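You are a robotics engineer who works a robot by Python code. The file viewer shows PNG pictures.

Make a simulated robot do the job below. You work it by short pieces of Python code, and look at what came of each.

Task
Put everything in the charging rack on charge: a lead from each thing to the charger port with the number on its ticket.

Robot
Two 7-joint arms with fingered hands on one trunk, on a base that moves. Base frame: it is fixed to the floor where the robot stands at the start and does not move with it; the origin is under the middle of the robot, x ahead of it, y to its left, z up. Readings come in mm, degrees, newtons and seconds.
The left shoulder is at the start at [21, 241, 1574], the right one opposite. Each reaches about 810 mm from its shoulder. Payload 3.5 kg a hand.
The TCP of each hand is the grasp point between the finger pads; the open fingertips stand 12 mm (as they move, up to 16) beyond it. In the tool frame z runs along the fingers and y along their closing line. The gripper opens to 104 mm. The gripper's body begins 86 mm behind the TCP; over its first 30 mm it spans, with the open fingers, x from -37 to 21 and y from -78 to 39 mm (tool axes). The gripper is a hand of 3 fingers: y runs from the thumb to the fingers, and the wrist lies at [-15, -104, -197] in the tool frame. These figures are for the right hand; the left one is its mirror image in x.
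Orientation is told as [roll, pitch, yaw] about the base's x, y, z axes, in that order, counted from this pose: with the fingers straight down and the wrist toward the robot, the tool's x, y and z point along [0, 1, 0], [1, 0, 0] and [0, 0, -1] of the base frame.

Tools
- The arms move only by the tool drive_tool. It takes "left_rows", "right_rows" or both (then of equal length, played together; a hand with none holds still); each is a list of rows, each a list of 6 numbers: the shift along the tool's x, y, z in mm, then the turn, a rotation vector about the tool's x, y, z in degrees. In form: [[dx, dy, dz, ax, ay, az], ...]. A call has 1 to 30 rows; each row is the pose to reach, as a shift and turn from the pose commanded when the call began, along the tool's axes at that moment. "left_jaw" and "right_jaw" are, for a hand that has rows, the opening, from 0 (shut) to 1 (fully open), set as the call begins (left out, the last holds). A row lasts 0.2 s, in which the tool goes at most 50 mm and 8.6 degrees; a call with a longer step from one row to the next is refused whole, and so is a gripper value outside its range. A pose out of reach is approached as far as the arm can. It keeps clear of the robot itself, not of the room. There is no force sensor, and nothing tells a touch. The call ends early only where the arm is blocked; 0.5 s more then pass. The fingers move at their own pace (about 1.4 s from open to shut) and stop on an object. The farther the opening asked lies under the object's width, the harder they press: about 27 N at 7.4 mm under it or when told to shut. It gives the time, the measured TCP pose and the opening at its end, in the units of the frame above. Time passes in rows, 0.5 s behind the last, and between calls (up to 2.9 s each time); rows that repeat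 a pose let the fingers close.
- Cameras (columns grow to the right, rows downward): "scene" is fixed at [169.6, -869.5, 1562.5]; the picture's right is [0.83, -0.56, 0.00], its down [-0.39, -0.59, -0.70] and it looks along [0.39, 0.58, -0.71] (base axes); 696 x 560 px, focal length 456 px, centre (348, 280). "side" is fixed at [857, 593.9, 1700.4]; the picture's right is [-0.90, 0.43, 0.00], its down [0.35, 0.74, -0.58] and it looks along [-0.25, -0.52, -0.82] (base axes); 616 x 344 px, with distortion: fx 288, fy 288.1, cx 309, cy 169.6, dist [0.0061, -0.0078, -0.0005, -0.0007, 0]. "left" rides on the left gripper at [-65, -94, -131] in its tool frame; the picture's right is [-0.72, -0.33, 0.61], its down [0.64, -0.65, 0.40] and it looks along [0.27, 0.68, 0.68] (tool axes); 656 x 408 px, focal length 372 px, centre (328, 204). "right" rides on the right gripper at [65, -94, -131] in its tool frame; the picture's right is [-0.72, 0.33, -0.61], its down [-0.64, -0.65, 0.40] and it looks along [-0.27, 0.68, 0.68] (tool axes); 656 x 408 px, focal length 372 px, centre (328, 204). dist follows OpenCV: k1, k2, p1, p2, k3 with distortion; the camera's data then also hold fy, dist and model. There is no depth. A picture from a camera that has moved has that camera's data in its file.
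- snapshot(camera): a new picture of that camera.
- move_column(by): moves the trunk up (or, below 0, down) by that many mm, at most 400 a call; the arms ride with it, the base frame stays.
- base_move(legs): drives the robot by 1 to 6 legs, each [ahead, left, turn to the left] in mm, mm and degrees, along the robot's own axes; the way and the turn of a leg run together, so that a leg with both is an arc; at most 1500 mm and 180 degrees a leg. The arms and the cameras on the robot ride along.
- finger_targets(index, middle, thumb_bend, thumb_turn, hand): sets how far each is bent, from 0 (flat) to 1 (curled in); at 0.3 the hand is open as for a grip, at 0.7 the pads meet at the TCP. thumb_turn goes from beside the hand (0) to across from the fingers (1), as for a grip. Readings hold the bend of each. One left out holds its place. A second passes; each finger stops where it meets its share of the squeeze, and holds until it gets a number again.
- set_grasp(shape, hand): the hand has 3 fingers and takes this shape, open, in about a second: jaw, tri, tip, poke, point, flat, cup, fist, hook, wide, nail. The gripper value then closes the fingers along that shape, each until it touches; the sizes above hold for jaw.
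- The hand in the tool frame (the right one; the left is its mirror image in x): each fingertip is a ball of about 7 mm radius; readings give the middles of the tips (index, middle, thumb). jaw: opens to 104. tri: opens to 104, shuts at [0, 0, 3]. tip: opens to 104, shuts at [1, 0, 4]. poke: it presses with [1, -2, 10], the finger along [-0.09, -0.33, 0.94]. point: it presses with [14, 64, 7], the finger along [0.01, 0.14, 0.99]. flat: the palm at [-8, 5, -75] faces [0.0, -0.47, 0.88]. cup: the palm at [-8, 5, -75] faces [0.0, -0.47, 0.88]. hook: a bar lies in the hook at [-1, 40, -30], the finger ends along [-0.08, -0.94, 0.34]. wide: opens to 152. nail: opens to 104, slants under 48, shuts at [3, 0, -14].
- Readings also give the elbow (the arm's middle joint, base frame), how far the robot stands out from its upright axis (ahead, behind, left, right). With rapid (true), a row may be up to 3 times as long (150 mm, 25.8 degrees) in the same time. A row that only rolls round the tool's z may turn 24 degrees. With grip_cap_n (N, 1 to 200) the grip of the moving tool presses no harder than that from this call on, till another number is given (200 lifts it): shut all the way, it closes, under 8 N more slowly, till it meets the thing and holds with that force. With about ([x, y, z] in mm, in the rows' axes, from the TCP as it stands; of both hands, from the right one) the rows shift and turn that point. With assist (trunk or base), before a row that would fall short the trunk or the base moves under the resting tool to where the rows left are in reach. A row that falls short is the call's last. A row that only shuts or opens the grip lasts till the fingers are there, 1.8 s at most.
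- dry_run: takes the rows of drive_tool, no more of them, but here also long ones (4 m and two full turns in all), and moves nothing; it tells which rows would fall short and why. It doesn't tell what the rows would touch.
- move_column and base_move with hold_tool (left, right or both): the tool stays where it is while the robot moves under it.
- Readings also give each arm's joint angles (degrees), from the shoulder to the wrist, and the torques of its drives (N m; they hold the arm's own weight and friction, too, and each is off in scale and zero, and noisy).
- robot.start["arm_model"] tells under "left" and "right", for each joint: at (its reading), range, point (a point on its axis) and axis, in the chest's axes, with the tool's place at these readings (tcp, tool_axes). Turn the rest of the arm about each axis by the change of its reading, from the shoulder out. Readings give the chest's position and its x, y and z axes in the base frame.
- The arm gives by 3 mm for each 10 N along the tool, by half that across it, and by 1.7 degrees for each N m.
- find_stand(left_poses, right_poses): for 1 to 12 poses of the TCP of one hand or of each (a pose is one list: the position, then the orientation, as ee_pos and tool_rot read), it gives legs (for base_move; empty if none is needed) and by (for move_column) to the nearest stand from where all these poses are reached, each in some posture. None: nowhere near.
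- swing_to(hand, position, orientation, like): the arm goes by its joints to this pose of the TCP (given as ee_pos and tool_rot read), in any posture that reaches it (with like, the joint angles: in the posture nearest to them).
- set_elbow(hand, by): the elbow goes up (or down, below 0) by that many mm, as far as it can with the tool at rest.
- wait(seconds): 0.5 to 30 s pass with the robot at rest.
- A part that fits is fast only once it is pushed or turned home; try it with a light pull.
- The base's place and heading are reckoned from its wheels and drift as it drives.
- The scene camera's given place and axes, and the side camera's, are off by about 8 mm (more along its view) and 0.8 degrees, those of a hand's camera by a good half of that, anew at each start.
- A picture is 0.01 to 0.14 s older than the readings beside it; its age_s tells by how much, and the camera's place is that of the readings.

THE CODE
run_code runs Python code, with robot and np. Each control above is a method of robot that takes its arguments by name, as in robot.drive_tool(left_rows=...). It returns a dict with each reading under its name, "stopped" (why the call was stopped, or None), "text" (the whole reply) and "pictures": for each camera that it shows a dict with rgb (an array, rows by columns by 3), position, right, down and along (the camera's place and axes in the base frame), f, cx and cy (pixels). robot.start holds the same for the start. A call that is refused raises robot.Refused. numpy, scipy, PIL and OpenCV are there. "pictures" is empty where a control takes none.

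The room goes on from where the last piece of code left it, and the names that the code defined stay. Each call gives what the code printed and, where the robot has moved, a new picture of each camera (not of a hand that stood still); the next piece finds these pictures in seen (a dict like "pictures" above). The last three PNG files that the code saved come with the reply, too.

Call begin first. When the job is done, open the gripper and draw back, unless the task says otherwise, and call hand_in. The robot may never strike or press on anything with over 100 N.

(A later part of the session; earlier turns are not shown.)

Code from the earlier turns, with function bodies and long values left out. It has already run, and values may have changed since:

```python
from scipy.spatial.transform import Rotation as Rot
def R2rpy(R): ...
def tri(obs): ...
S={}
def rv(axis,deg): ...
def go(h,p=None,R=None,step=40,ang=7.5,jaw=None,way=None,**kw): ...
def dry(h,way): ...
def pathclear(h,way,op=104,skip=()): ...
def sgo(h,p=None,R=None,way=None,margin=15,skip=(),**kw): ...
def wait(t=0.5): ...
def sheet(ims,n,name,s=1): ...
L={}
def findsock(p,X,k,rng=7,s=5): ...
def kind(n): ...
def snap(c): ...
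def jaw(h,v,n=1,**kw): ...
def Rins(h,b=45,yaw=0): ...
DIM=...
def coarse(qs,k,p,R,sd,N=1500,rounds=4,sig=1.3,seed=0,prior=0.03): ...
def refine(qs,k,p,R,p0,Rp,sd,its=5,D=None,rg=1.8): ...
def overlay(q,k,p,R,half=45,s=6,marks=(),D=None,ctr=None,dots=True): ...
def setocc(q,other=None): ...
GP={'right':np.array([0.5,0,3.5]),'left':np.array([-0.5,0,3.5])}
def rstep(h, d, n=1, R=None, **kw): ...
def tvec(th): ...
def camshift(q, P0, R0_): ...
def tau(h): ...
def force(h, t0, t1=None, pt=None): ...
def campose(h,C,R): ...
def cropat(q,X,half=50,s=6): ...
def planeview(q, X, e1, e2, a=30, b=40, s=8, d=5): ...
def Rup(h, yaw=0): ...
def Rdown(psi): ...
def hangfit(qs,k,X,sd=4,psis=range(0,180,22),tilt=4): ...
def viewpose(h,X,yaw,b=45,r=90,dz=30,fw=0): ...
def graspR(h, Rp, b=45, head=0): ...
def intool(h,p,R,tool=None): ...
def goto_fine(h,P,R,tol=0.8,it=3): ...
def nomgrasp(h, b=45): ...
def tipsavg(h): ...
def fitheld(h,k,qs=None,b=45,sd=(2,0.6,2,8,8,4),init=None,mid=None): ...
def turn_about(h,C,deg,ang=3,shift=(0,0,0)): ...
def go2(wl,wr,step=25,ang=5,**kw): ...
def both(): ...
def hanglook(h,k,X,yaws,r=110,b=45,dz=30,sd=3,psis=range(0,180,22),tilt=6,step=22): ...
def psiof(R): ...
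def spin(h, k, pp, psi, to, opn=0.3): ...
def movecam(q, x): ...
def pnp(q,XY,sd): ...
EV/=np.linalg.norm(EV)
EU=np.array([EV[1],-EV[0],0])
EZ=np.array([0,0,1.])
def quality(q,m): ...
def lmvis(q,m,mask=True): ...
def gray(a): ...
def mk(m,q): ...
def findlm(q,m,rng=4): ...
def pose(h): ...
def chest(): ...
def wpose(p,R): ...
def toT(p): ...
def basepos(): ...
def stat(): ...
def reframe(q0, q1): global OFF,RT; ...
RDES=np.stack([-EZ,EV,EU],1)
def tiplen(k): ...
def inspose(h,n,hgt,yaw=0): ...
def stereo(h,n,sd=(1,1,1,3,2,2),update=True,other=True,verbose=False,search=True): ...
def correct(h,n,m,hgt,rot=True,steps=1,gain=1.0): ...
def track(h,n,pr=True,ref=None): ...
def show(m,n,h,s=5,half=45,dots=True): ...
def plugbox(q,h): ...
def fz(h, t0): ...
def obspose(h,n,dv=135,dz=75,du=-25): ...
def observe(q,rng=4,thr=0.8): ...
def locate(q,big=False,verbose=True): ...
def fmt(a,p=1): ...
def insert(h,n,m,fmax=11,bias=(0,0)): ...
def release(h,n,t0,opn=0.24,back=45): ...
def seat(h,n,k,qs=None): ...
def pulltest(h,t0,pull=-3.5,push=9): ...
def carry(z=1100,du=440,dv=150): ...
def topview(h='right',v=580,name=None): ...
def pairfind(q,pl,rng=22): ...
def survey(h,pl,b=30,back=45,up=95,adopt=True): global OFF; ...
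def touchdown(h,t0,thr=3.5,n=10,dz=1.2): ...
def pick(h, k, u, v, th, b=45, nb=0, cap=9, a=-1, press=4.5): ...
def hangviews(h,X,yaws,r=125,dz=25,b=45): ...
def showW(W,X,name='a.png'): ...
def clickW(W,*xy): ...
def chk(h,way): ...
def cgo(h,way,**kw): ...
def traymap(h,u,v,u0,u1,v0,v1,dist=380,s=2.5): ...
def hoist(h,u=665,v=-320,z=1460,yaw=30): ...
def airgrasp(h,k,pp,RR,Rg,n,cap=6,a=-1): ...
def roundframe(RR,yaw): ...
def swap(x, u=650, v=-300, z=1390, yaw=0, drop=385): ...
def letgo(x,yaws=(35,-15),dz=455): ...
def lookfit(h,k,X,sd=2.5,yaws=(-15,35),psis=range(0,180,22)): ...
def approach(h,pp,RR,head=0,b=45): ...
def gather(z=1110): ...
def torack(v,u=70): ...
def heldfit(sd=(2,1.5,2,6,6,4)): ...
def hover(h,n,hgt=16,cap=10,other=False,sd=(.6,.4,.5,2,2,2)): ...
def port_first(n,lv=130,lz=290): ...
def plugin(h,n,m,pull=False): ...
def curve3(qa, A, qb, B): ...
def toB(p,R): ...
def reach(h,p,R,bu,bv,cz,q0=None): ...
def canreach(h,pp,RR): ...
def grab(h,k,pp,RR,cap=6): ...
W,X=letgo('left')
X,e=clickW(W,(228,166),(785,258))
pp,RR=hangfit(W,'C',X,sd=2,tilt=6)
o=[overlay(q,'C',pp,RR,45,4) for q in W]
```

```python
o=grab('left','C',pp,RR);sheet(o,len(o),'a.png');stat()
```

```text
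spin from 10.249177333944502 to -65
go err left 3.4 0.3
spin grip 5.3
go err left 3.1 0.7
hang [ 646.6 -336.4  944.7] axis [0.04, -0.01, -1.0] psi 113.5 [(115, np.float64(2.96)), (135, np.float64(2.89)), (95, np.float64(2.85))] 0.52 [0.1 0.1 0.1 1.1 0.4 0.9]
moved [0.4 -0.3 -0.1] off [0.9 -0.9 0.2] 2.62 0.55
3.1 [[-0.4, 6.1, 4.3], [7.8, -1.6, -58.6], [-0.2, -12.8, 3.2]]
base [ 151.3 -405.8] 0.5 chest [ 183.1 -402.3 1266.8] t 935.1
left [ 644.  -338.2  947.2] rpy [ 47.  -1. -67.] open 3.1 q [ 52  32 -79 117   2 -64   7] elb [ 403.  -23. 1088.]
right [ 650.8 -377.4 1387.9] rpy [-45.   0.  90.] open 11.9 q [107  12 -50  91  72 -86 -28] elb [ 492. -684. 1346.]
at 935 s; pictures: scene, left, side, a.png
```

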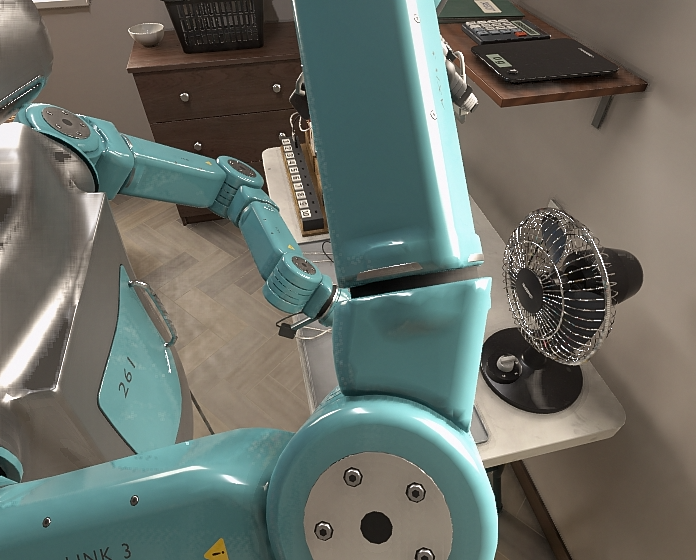

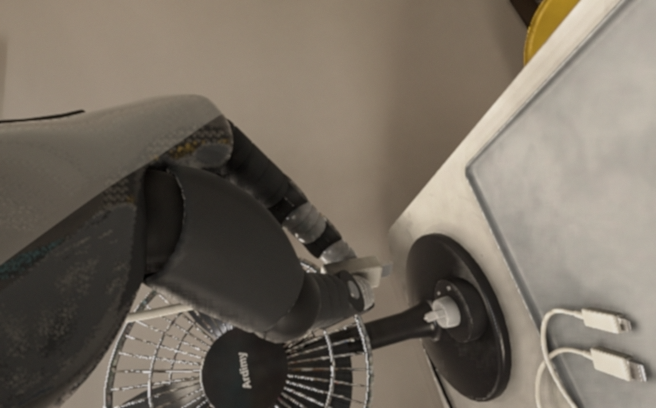

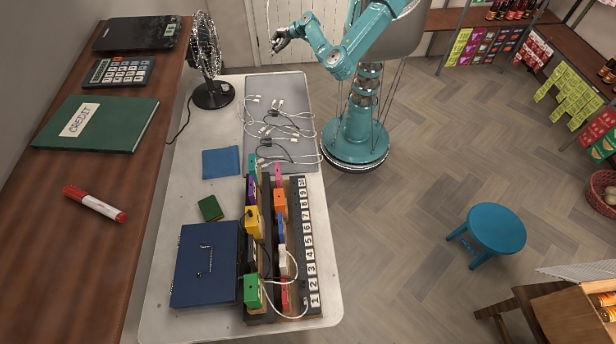

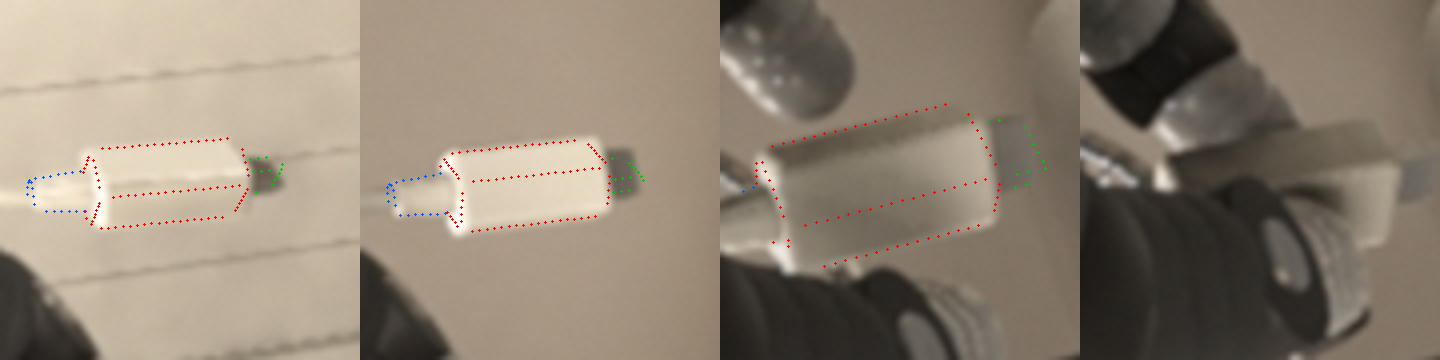

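```python
pl_,Rl_=pose('left');pr_,Rr_=pose('right');cl=pl_+Rl_@GP['left'];cr=pr_+Rr_@GP['right']
wl=[(cl+[8*i/6,0,0]-Rins('left',45,23-98*i/6)@GP['left'],Rins('left',45,23-98*i/6)) for i in range(1,7)]
wr=[(cr+[8*i/6,0,0]-Rins('right',45,-40*i/6)@GP['right'],Rins('right',45,-40*i/6)) for i in range(1,7)]
print(dry('left',wl));print(dry('right',wr))
chk('left',wl);chk('right',wr);go2(wl,wr,step=20,ang=6);wait(1)
jaw('left',0.3,n=3);wait(.5);to=-75;rstep('left',-55*tvec(to),5);pp=cl+[8,0,0]
sgo('left',way=[(pp-70*tvec(to)+70*tvec(to+90),Rins('left',45,to+15))],step=20)
pp,RR,o=lookfit('left','C',pp,3);print(psiof(RR)-90);sheet(o,2,'a.png')
```

```text
every row is in reach
left fingertips at the last pose, as now bent (base frame): [[466.0, -549.0, 944.0], [479.0, -512.0, 995.0], [485.0, -551.0, 946.0]]
every row is in reach
right fingertips at the last pose, as now bent (base frame): [[474.0, -584.0, 1385.0], [444.0, -557.0, 1435.0], [451.0, -596.0, 1386.0]]
hang [ 658.2 -329.1  954.5] axis [0.0, -0.07, -1.0] psi 166.4 [(176, np.float64(1.66)), (22, np.float64(1.61)), (44, np.float64(1.58))] 0.29 [0.2 0.1 0.2 1.6 1.1 1.1]
76.39051075868079
at 951 s; pictures: scene, right, left, side, a.png
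```

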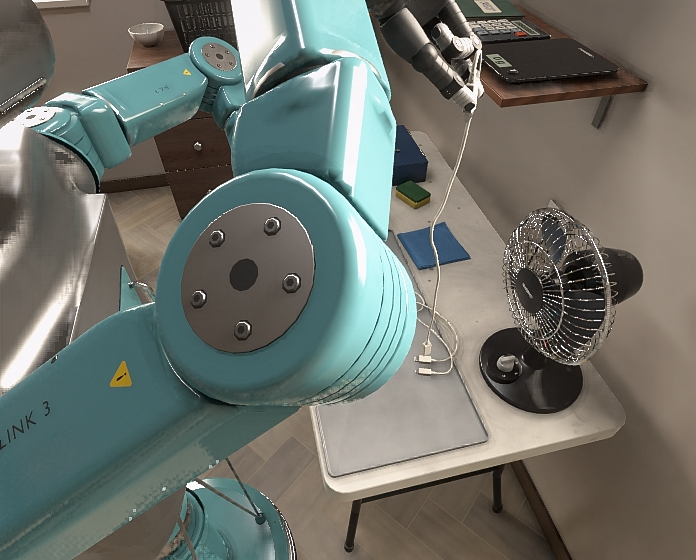

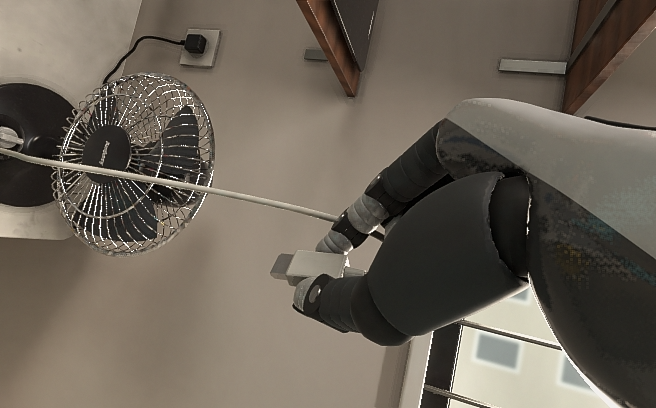

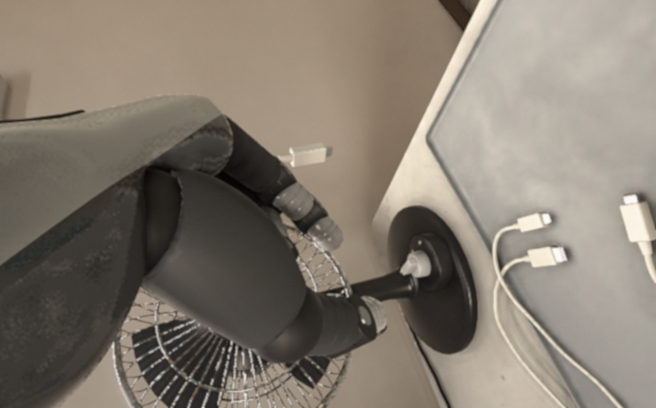

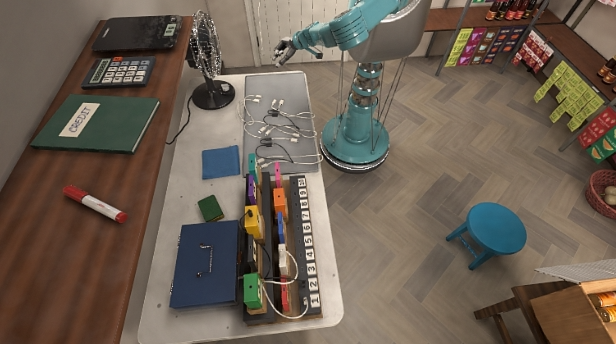

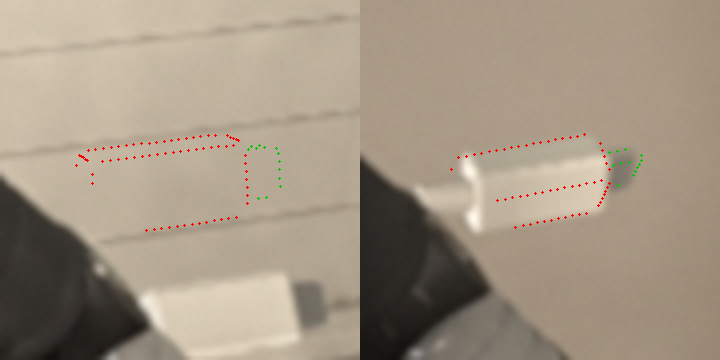

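```python
q1=setocc(snap('left'));X=np.array([685,-350,950.])
W=hangviews('left',X,(15,-20,-55));showW(W,X)
```

```text
Traceback (most recent call last):
  File "code131", line 3, in <module>
    W=hangviews('left',X,(15,-20,-55));showW(W,X)
  File "code86", line 6, in hangviews
    sgo(h,way=way,step=22);wait(1);W.append(setocc(snap(h)))
    ~~~^^^^^^^^^^^^^^^^^^^
  File "code14", line 8, in sgo
    if c[0]<margin: raise Exception(f'path not clear {c}')
                    ^^^^^^^^^^^^^^^^^^^^^^^^^^^^^^^^^^^^^^
Exception: path not clear (13.6, 'fan')
at 956 s; pictures: scene, left, side
```

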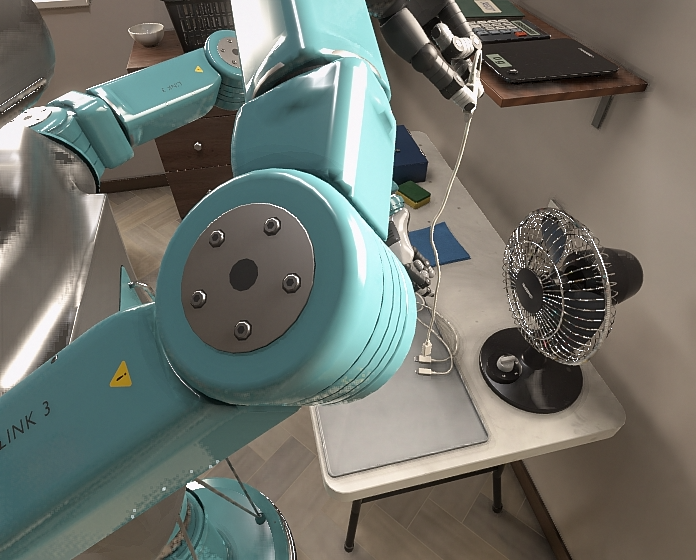

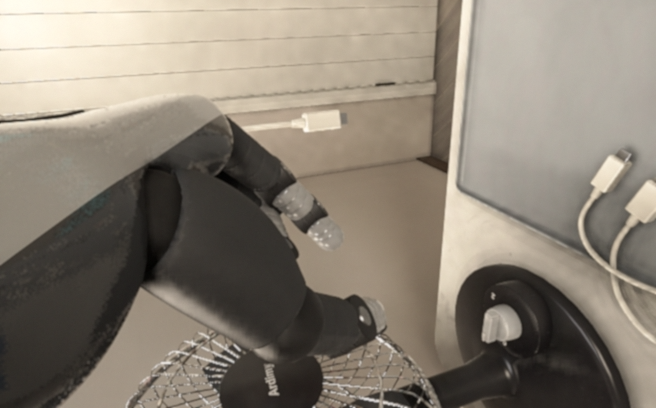

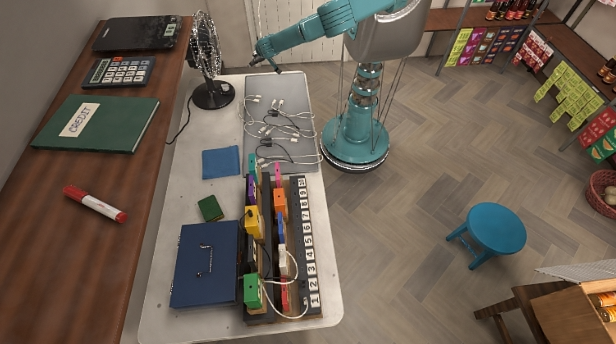

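```python
q2=setocc(snap('left'));W=[q1,q2]
X,e=tri([(q1,307,155),(q2,321,121)]);print(X,e)
pp,RR=hangfit(W,'C',X,sd=2,tilt=6);o=[overlay(q,'C',pp,RR,30,6) for q in W]+[cropat(q,pp,30,6) for q in W];print(psiof(RR)-90)
sheet(o,2,'a.png')
```

```text
[ 682.6 -349.   944.5] [0.5, 0.5]
hang [ 682.9 -349.4  944. ] axis [0.02, -0.05, -1.0] psi 22.1 [(22, np.float64(3.47)), (0, np.float64(3.45)), (176, np.float64(3.45))] 0.36 [0.1 0.1 0.2 1.5 1.1 0.4]
-67.94899083677895
at 956 s; pictures: a.png
```

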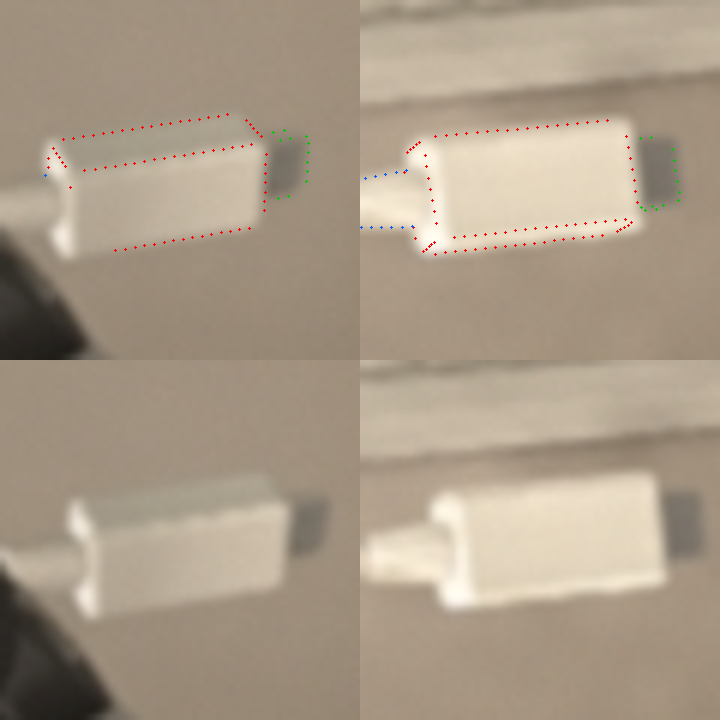

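```python
for dy in(0,6,12):
    R2=rv([0,0,1],dy)@RR;yaw=psiof(R2)-90;Rg,n=graspR('left',R2,45,0);Pg=pp-Rg@GP['left']
    way=[(pp-75*n-70*Rg[:,1]+[0,0,10],Rg),(Pg-60*n-50*Rg[:,1],Rg),(Pg-55*n,Rg),(Pg,Rg)]
    print(round(yaw),dry('left',way).split('\n')[0],pathclear('left',way,27,()))
stat()
```

```text
-68 left hand would fall short: row 1 (row 1: the arm is stretched; short by 4.0 mm and 4.0 degrees; another posture of the arm reaches the last pose; with assist the robot looks for a place from which the rows are in reach) (64.3, 'fan')
-62 every row is in reach (84.9, 'fan')
-56 every row is in reach (103.1, 'fan')
base [ 151.3 -405.8] 0.5 chest [ 183.7 -401.7 1265.1] t 955.7
left [ 726.3 -230.7  975.6] rpy [  45.    0. -110.] open 29.5 q [ 102   42 -130   85    1   25   24] elb [ 438.   26. 1280.]
right [ 660.  -376.4 1387.6] rpy [-45.   0.  50.] open 11.9 q [123   2 -69  80  61 -98   7] elb [ 465. -621. 1414.]
at 956 s; pictures: scene, side
```

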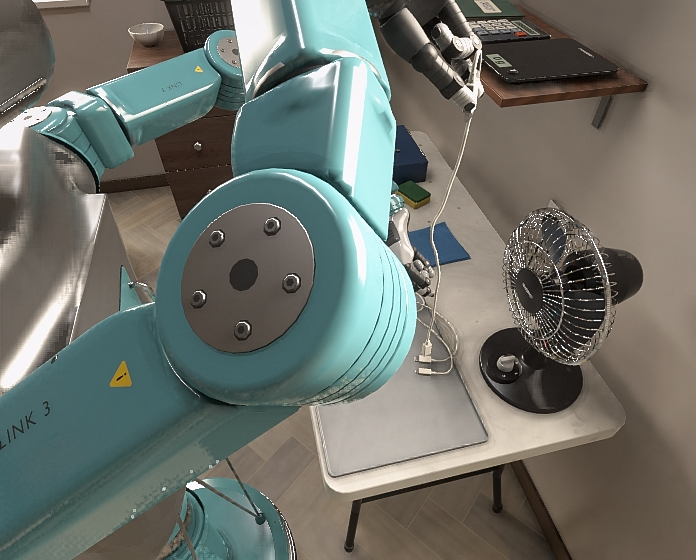

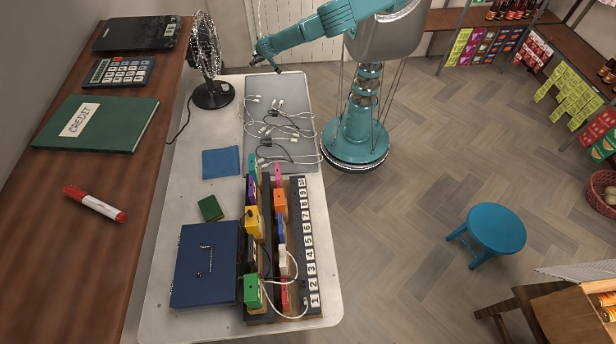

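```python
jaw('left',(12+15)/104)
Rg,n=graspR('left',RR,45,0);Pg=pp-Rg@GP['left'];Rm=rv([0,0,1],18)@Rg
way=[(Pg-72*n-30*Rg[:,1],Rm),(Pg-55*n,Rg)];chk('left',way+[(Pg,Rg)]);sgo('left',way=way,step=20,ang=6)
o=airgrasp('left','C',pp,RR,Rg,n);sheet(o,2,'a.png')
```

```text
moved [-0.0 1.6 -0.5] off [0.5 -0.7 -1.1] 2.8 0.31
4.1 [[-1.2, 8.9, 4.9], [8.9, -2.4, -58.7], [-0.2, -13.9, 2.6]]
at 966 s; pictures: scene, left, side, a.png
```

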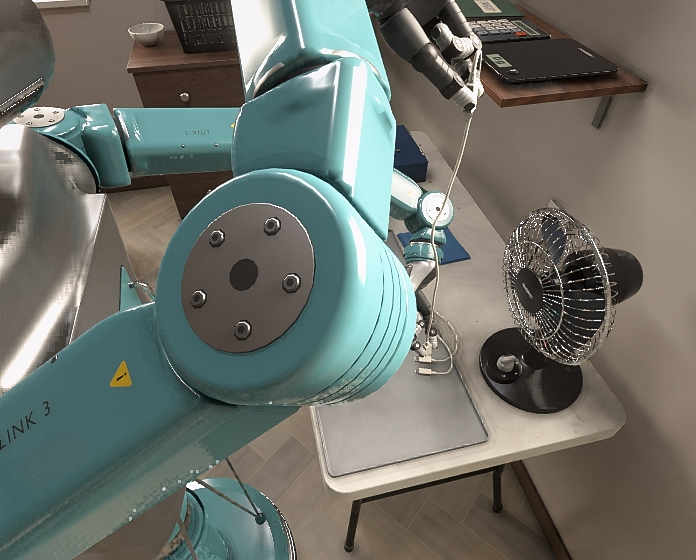

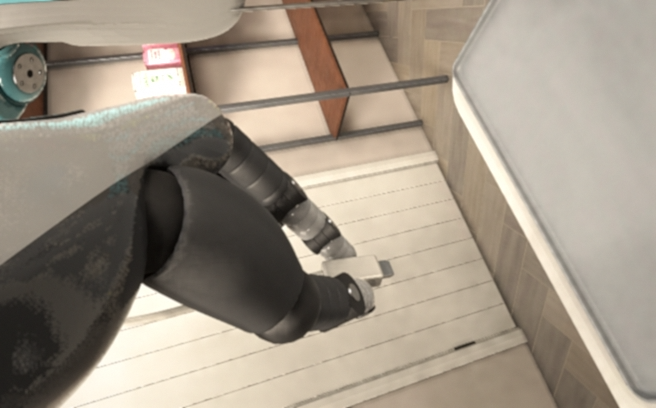

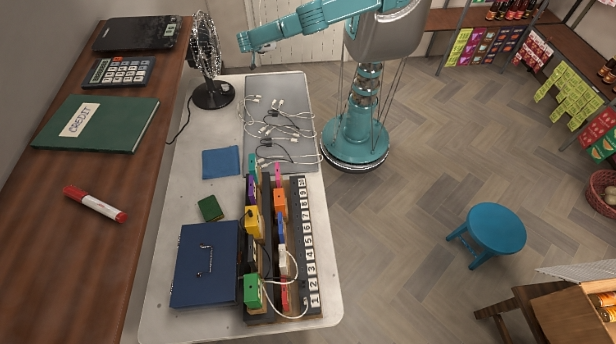

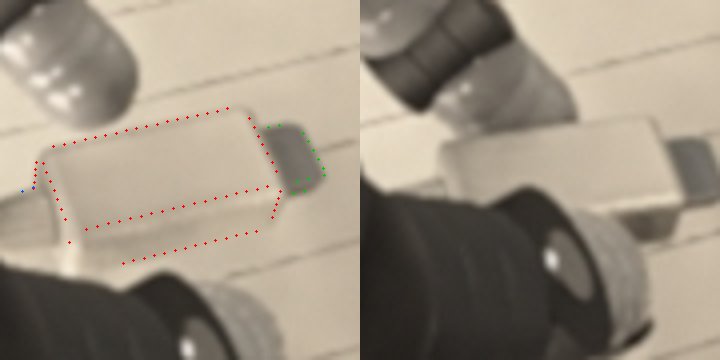

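```python
gather();torack(590)
o=heldfit();sheet(o,4,'a.png');print(S['left_fingertips'],S['right_fingertips'])
```

```text
loc right [-6.  19.3 -0.7] yaw 1.09 12 bad [] sd [0.38, 0.36, 0.25]
held left offs(a,w,n) [1.5 2.6 0.7] rot [ 3.7 -0.5  3.2] 3.58 0.41 103 [0.1 0.1 0.1 2.1 0.7 0.7]
held right offs(a,w,n) [ 1.  -0.2 -1. ] rot [ 5.6 -7.7 -2. ] 3.3 0.48 138 [0.1 0.2 0.2 1.1 0.7 0.7]
[[-0.9, 8.0, 5.3], [9.0, -2.2, -58.9], [-0.1, -14.9, 4.2]] [[0.9, 12.8, 3.5], [-7.8, -2.2, -57.7], [0.4, -13.7, 3.5]]
at 977 s; pictures: scene, right, left, side, a.png
```

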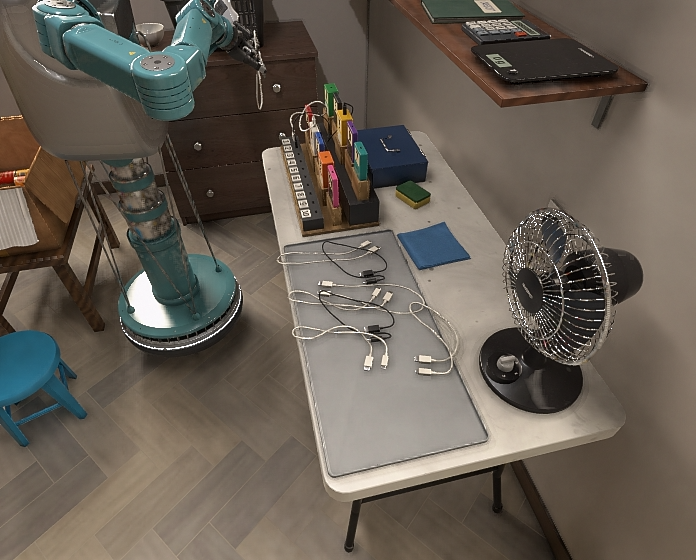

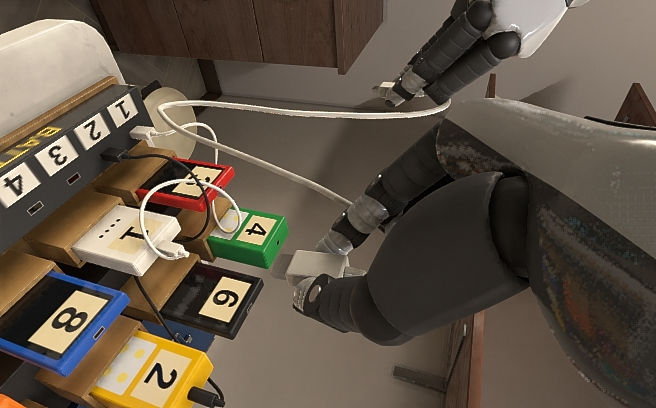

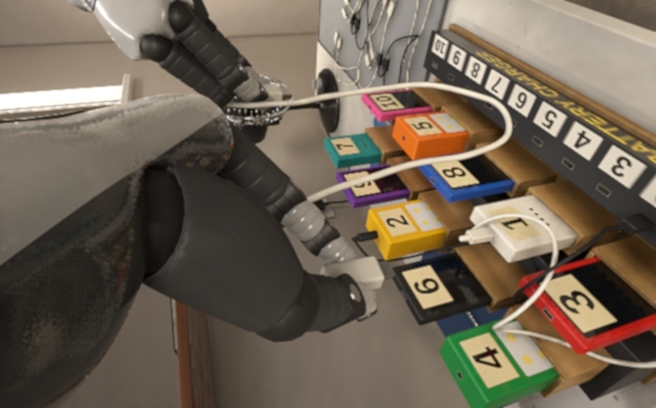

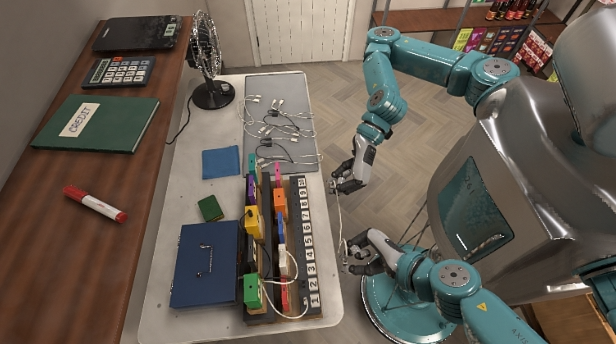

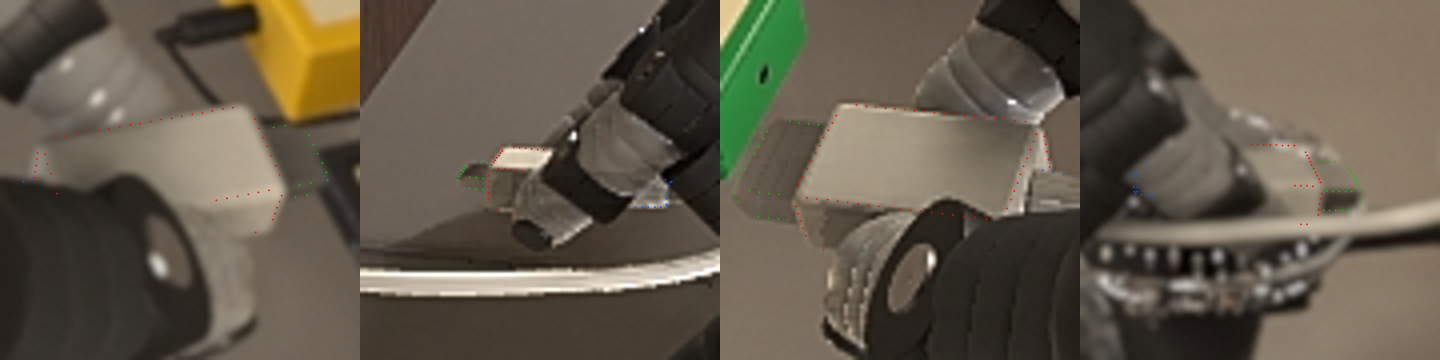

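```python
port_first('p3');m=hover('right','p3');sheet(m['o'],2,'a.png');print(m['qs'][0]['nlm'],S['left_fingertips'])
```

```text
go err right 3.5 0.4
tip [-1.07 -0.82 18.82] rot [-1.1  2.1  3.7] slip [-0.3 -0.4 -0.  -3.9  2.1 -0.8] rms 0.38 78
6 [[0.1, 8.6, 4.2], [9.0, -2.2, -58.9], [-0.1, -14.9, 4.2]]
at 985 s; pictures: scene, right, left, side, a.png
```

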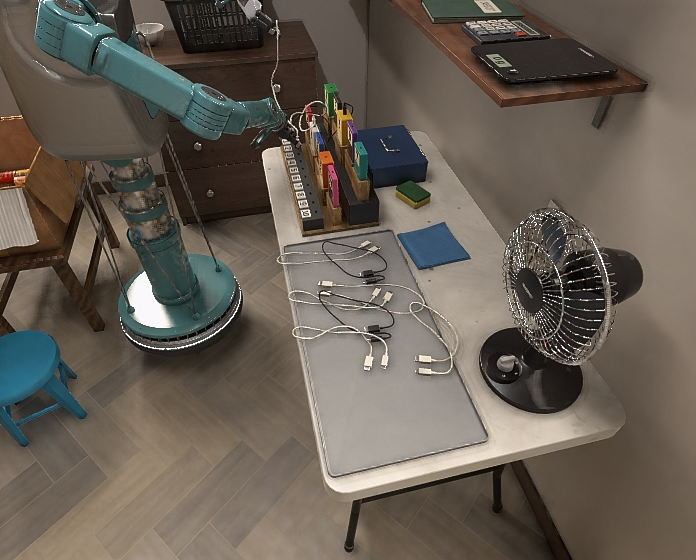

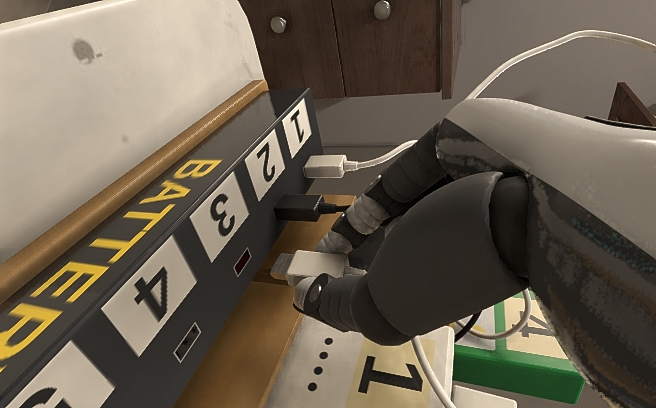

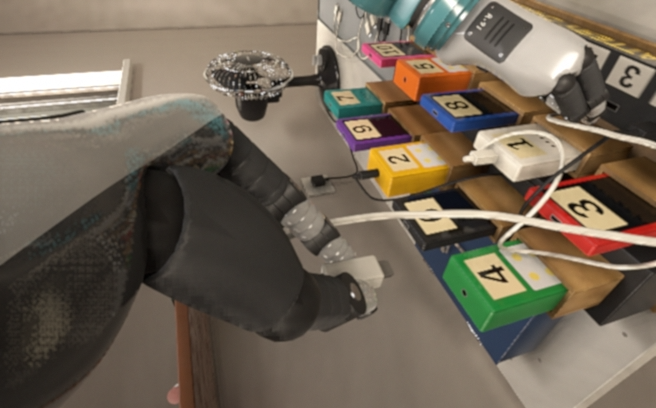

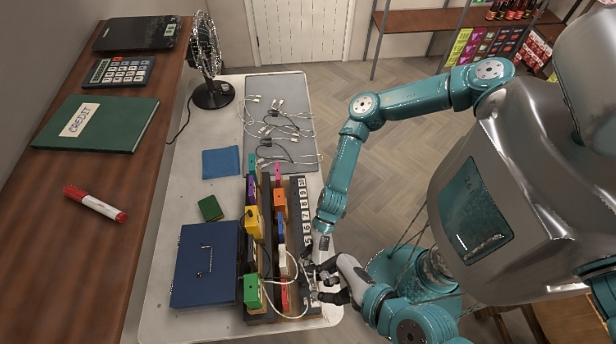

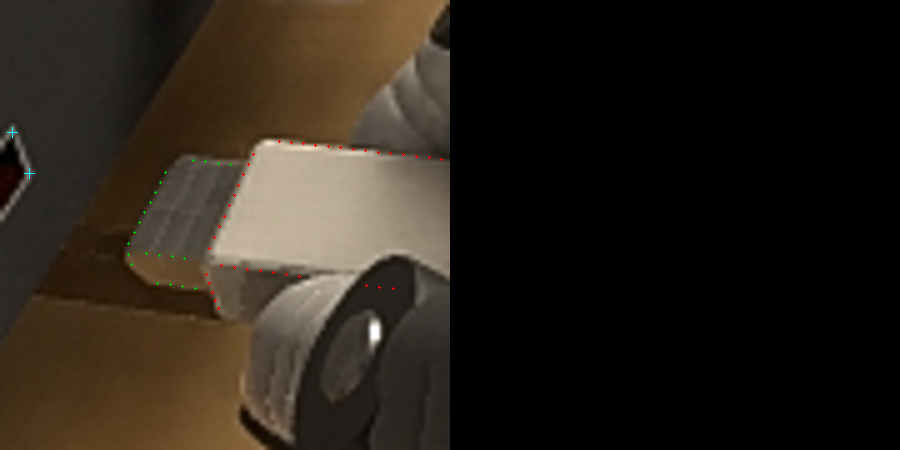

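```python
ok,t0,m,o=plugin('right','p3',m,True);print(ok);sheet(o,3,'b.png');print(S['left_fingertips'])
```

```text
aim [-0.8 0.9 5.1] [0.3 -0.8 1.9] [0.1 0.2 2.7] lm 6
[0.3 0.5 0.9] f-0 s[-0 -0] | [0.3 0.5 -0.7] f1 s[1 0] | [0.6 0.4 -1.6] f3 s[-1 2] | [0.3 -0.2 -3.4] f4 s[-1 1] | [0.3 -0.0 -3.8] f6 s[-1 1] | [0.6 0.4 -4.5] f7 s[0 2] | [0.7 0.6 -5.4] f10 s[1 2] | [-0.4 0.3 -6.7] f12 s[1 2] | [-0.3 0.5 -7.2] f13 s[1 2] | [-0.1 0.4 -7.6] f13 s[1 2] | [0.1 0.6 -8.3] f14 s[1 2] | [-0.1 0.0 -12.0] f11 s[0 1] | [0.3 0.0 -12.6] f12 s[6 1] | [0.4 0.2 -13.1] f15 s[4 1]
pull True rise 4.8 [14 11 9 8 5 4 3 -1 -3 -0 -2 -3 1 3 5 8 10] end dz 0.3
seat p3 gap 0.38 0.23 115
True
[[-0.7, 10.2, 4.9], [9.0, -2.2, -58.9], [0.4, -14.2, 3.0]]
at 1009 s; pictures: scene, right, side, b.png
```

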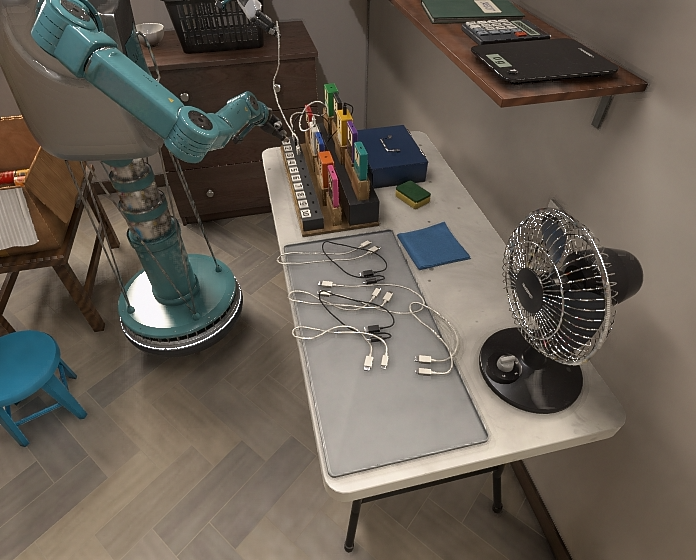

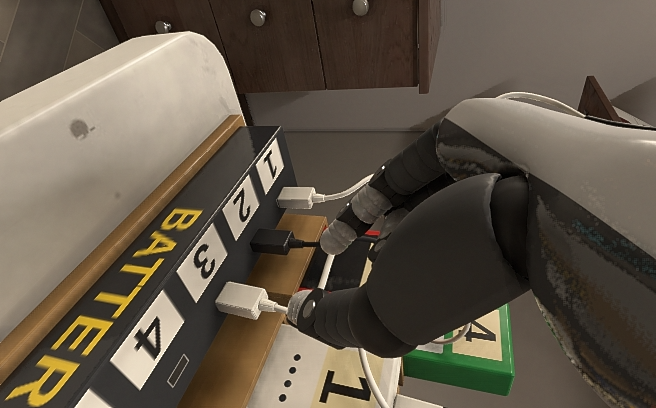

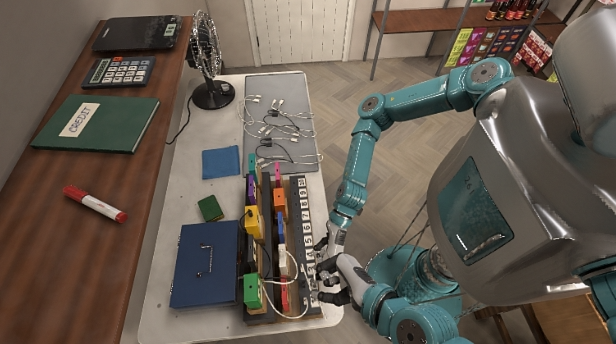

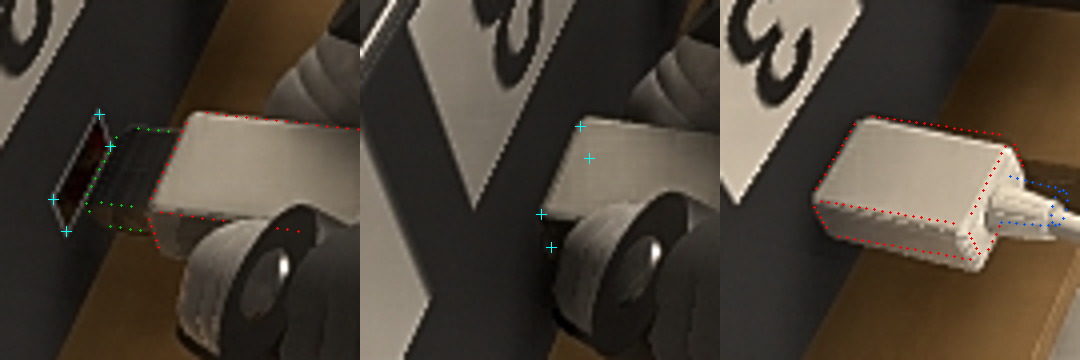

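```python
R=Rins('right');Po,Ro=obspose('right','red',dv=140,dz=85,du=-30)
cgo('right',[([495,555,875],R),([490,480,960],R),([540,480,1010],R)],step=22)
P,R=inspose('left','red',16);print(P,R2rpy(R))
wl=[([540,770,1050],R),([545,770,975],R),(P+[-45,25,25],R)]
wr=[([560,490,1010],Ro),([580,510,1000],Ro),(Po,Ro)]
wl=[(np.array(p,float),R_) for p,R_ in wl];wr=[(np.array(p,float),R_) for p,R_ in wr]
chk('left',wl+[(P,R),(P-[0,0,28],R)]);chk('right',wr);print(pathclear('right',wr,26,()),pathclear('left',wl,10,()))
go2(wl,wr,step=18);wait(.5);ql,qr=both();sheet([ql,qr],2,'a.png');print(S['left_fingertips'])
```

```text
[634.4 671.9 942.5] [ 44.4  -3.2 -85.4]
(66.0, 'front') (59.0, 'front')
[[-1.2, 9.1, 4.7], [9.0, -2.2, -58.9], [-1.0, -14.6, 3.3]]
at 1017 s; pictures: scene, right, left, side, a.png
```

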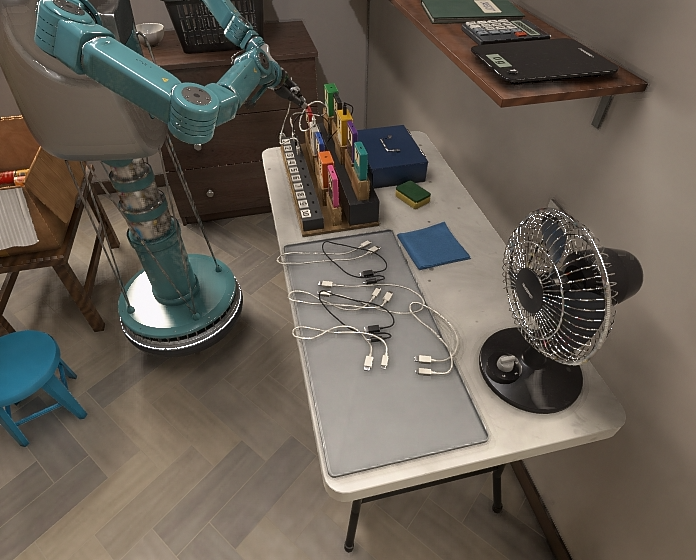

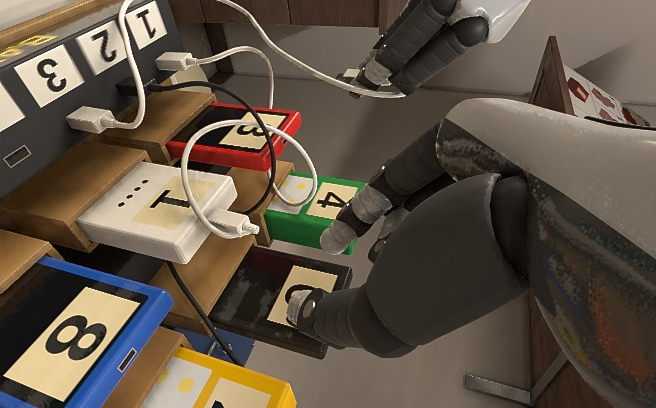

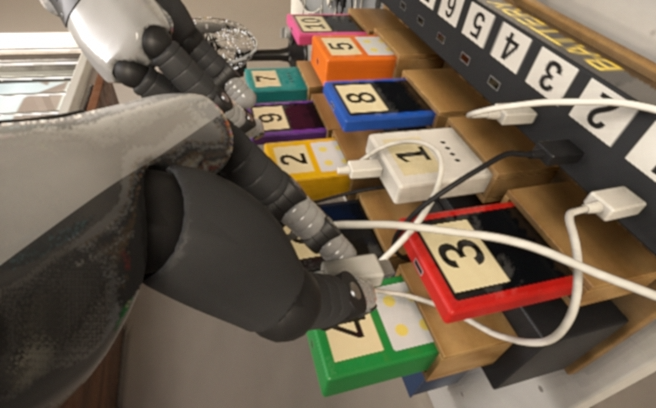

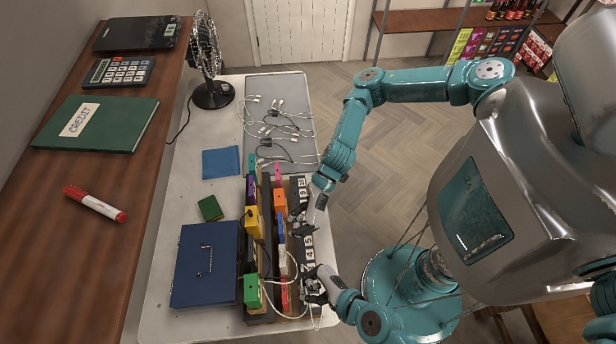

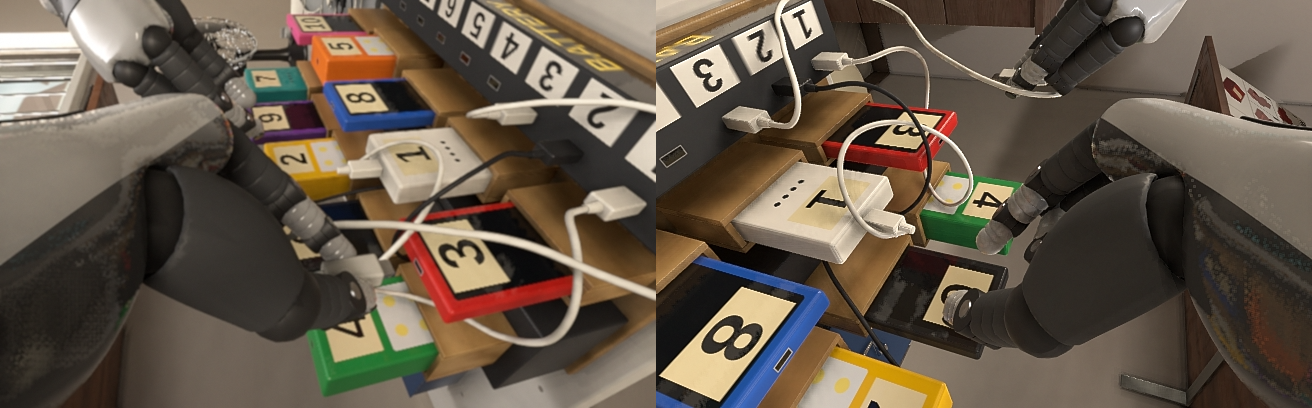

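```python
go('left',way=[(P+[-12,5,4],R),(P,R)],step=10)
m=hover('left','red',other=True,sd=(1,.8,.8,3,3,3));sheet(m['o'],2,'b.png');print([q['nlm'] for q in m['qs']],S['left_fingertips'])
```

```text
tip [ 0.04  1.94 15.76] rot [ 3.  -0.6 -0.7] slip [-0.3 -0.7 -0.9  0.7 -0.8  2.9] rms 0.46 88
[7, 7] [[-1.6, 8.3, 4.9], [9.0, -2.2, -58.9], [-0.2, -14.0, 2.5]]
at 1019 s; pictures: scene, left, side, b.png
```

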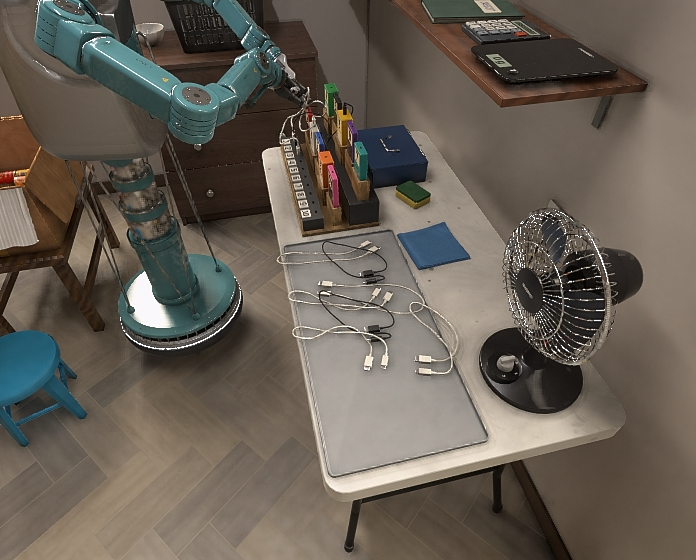

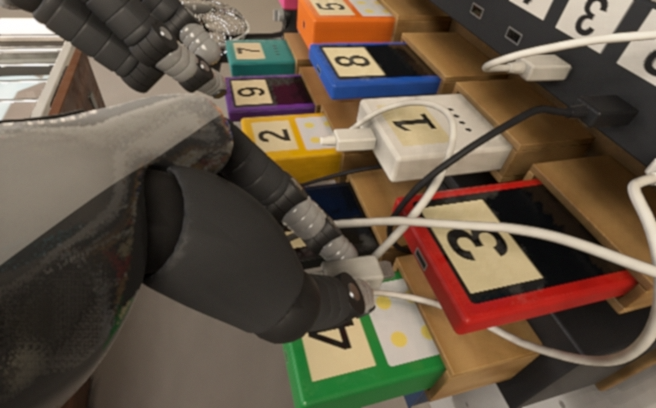

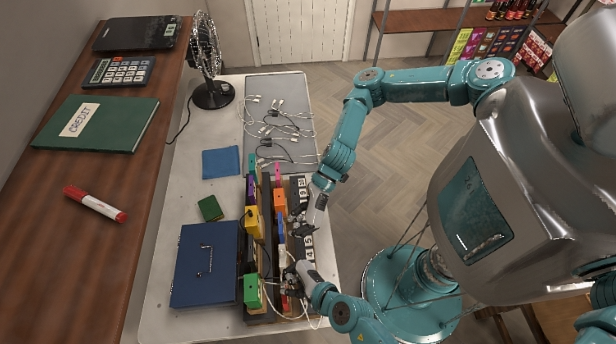

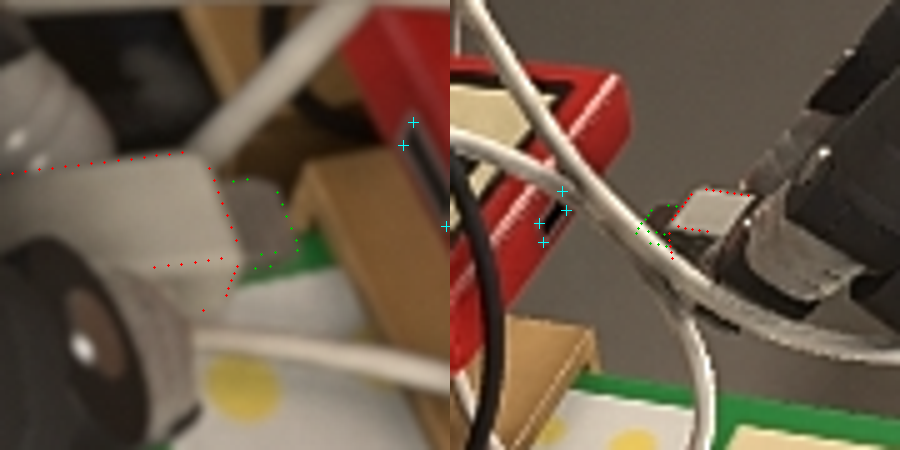

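```python
def sockres(m,n):
    for q in m['qs']:
        Y,s_=findsock(q,L[n],kind(n),3);print(q['hand'],'socket off',np.round(Y-L[n],2).tolist(),round(s_,2))
sockres(m,'red')
sheet([planeview(q,L['red'],EU,EV,12,16,14,2) for q in m['qs']],2,'a.png')
```

```text
left socket off [-0.03, -0.12, 0.0] 0.96
right socket off [0.05, 0.07, 0.0] 0.84
at 1019 s; pictures: a.png
```

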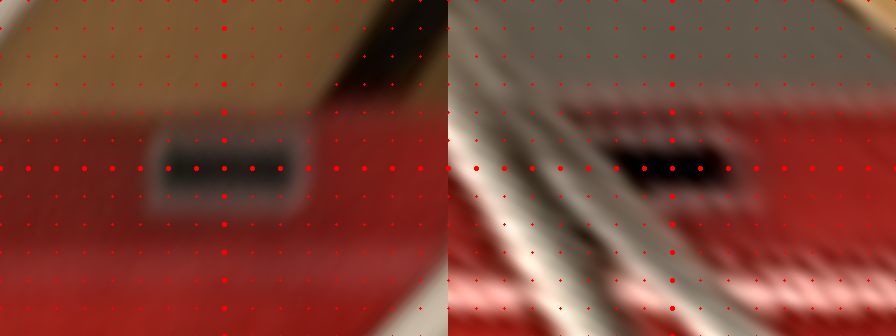

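```python
ok,t0,m,o=plugin('left','red',m);print(ok);sheet(o,3,'b.png')
```

```text
aim [0.1 -0.2 5.5] [0.1 0.2 2.2] lm 8
[0.1 0.2 0.9] f0 s[-0 -0] | [-0.0 0.1 -0.0] f1 s[-0 0] | [0.0 -0.2 -1.4] f3 s[-1 0] | [-0.3 -0.3 -2.1] f4 s[-1 1] | [-0.4 -0.7 -2.7] f5 s[-2 1] | [-0.3 -0.6 -3.8] f6 s[-3 1] | [-0.2 -0.7 -4.4] f7 s[-4 1] | [-0.3 -1.2 -5.6] f9 s[-5 1] | [-0.5 -1.6 -6.7] f11 s[-6 2] | [-0.6 -1.0 -8.9] f10 s[-6 1] | [0.4 -0.6 -9.3] f11 s[-6 1] | [0.3 -0.2 -9.9] f13 s[-7 1]
seat red gap 0.98 0.4 100
True
at 1033 s; pictures: scene, left, side, b.png
```

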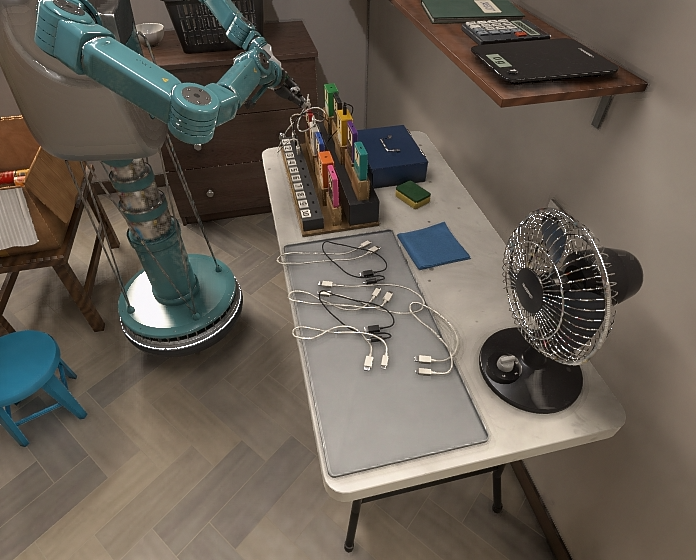

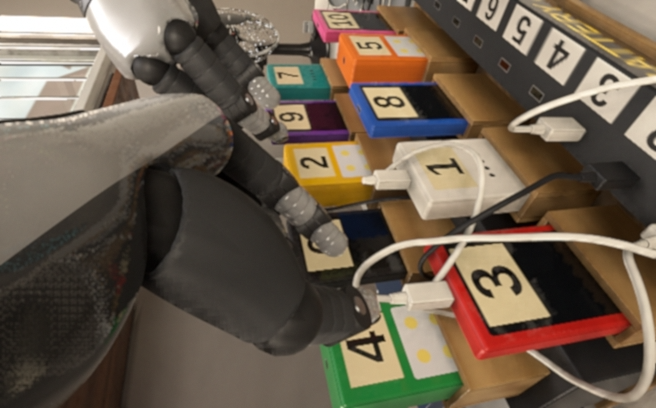

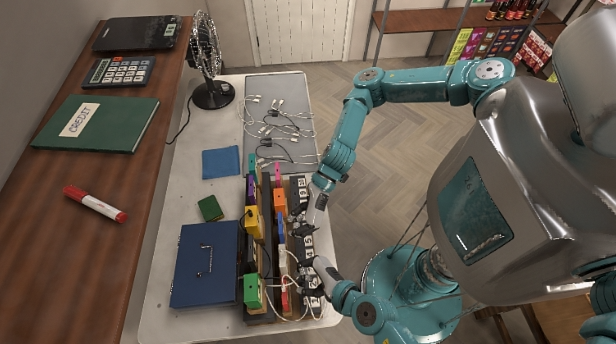

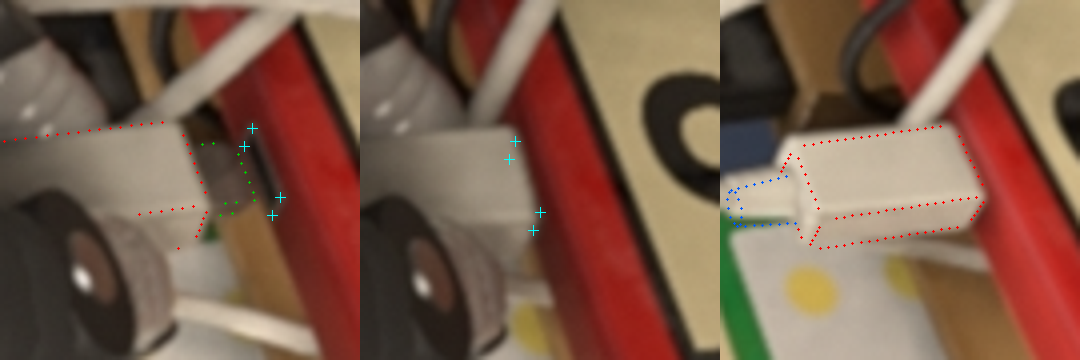

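```python
def seat2(n,k,qs=None,s=6,half=35):
    if qs is None:
        ql,qr=both();qs=[locate(ql,verbose=False),locate(qr,verbose=False)]
    p0=L[n]+EZ*DIM[k]['hl'];sd=[1.5,.6,.6,1.5*(k!='R'),2.5,2.5]
    for x in qs: x['zmin']=L[n][2]-0.1
    p,R,s_=coarse(qs,k,p0,RDES,sd,N=1500,rounds=4);p,R,inf=refine(qs,k,p,R,p0,RDES,sd);b=p+R[:,0]*DIM[k]['hl']-L[n]
    print('seat',n,'base',np.round(b,2).tolist(),'rot',np.degrees(Rot.from_matrix(R@RDES.T).as_rotvec()).round(1),inf['rms'],inf['n'],[q['nlm'] for q in qs])
    return [overlay(x,k,p,R,half,s) for x in qs]+[cropat(x,p+R[:,0]*3,half,s) for x in qs]
sheet(seat2('red','C'),2,'a.png')
```

```text
seat red base [-0.52, 0.55, 0.78] rot [4.7 0.7 0.2] 0.42 205 [11, 5]
at 1033 s; pictures: a.png
```

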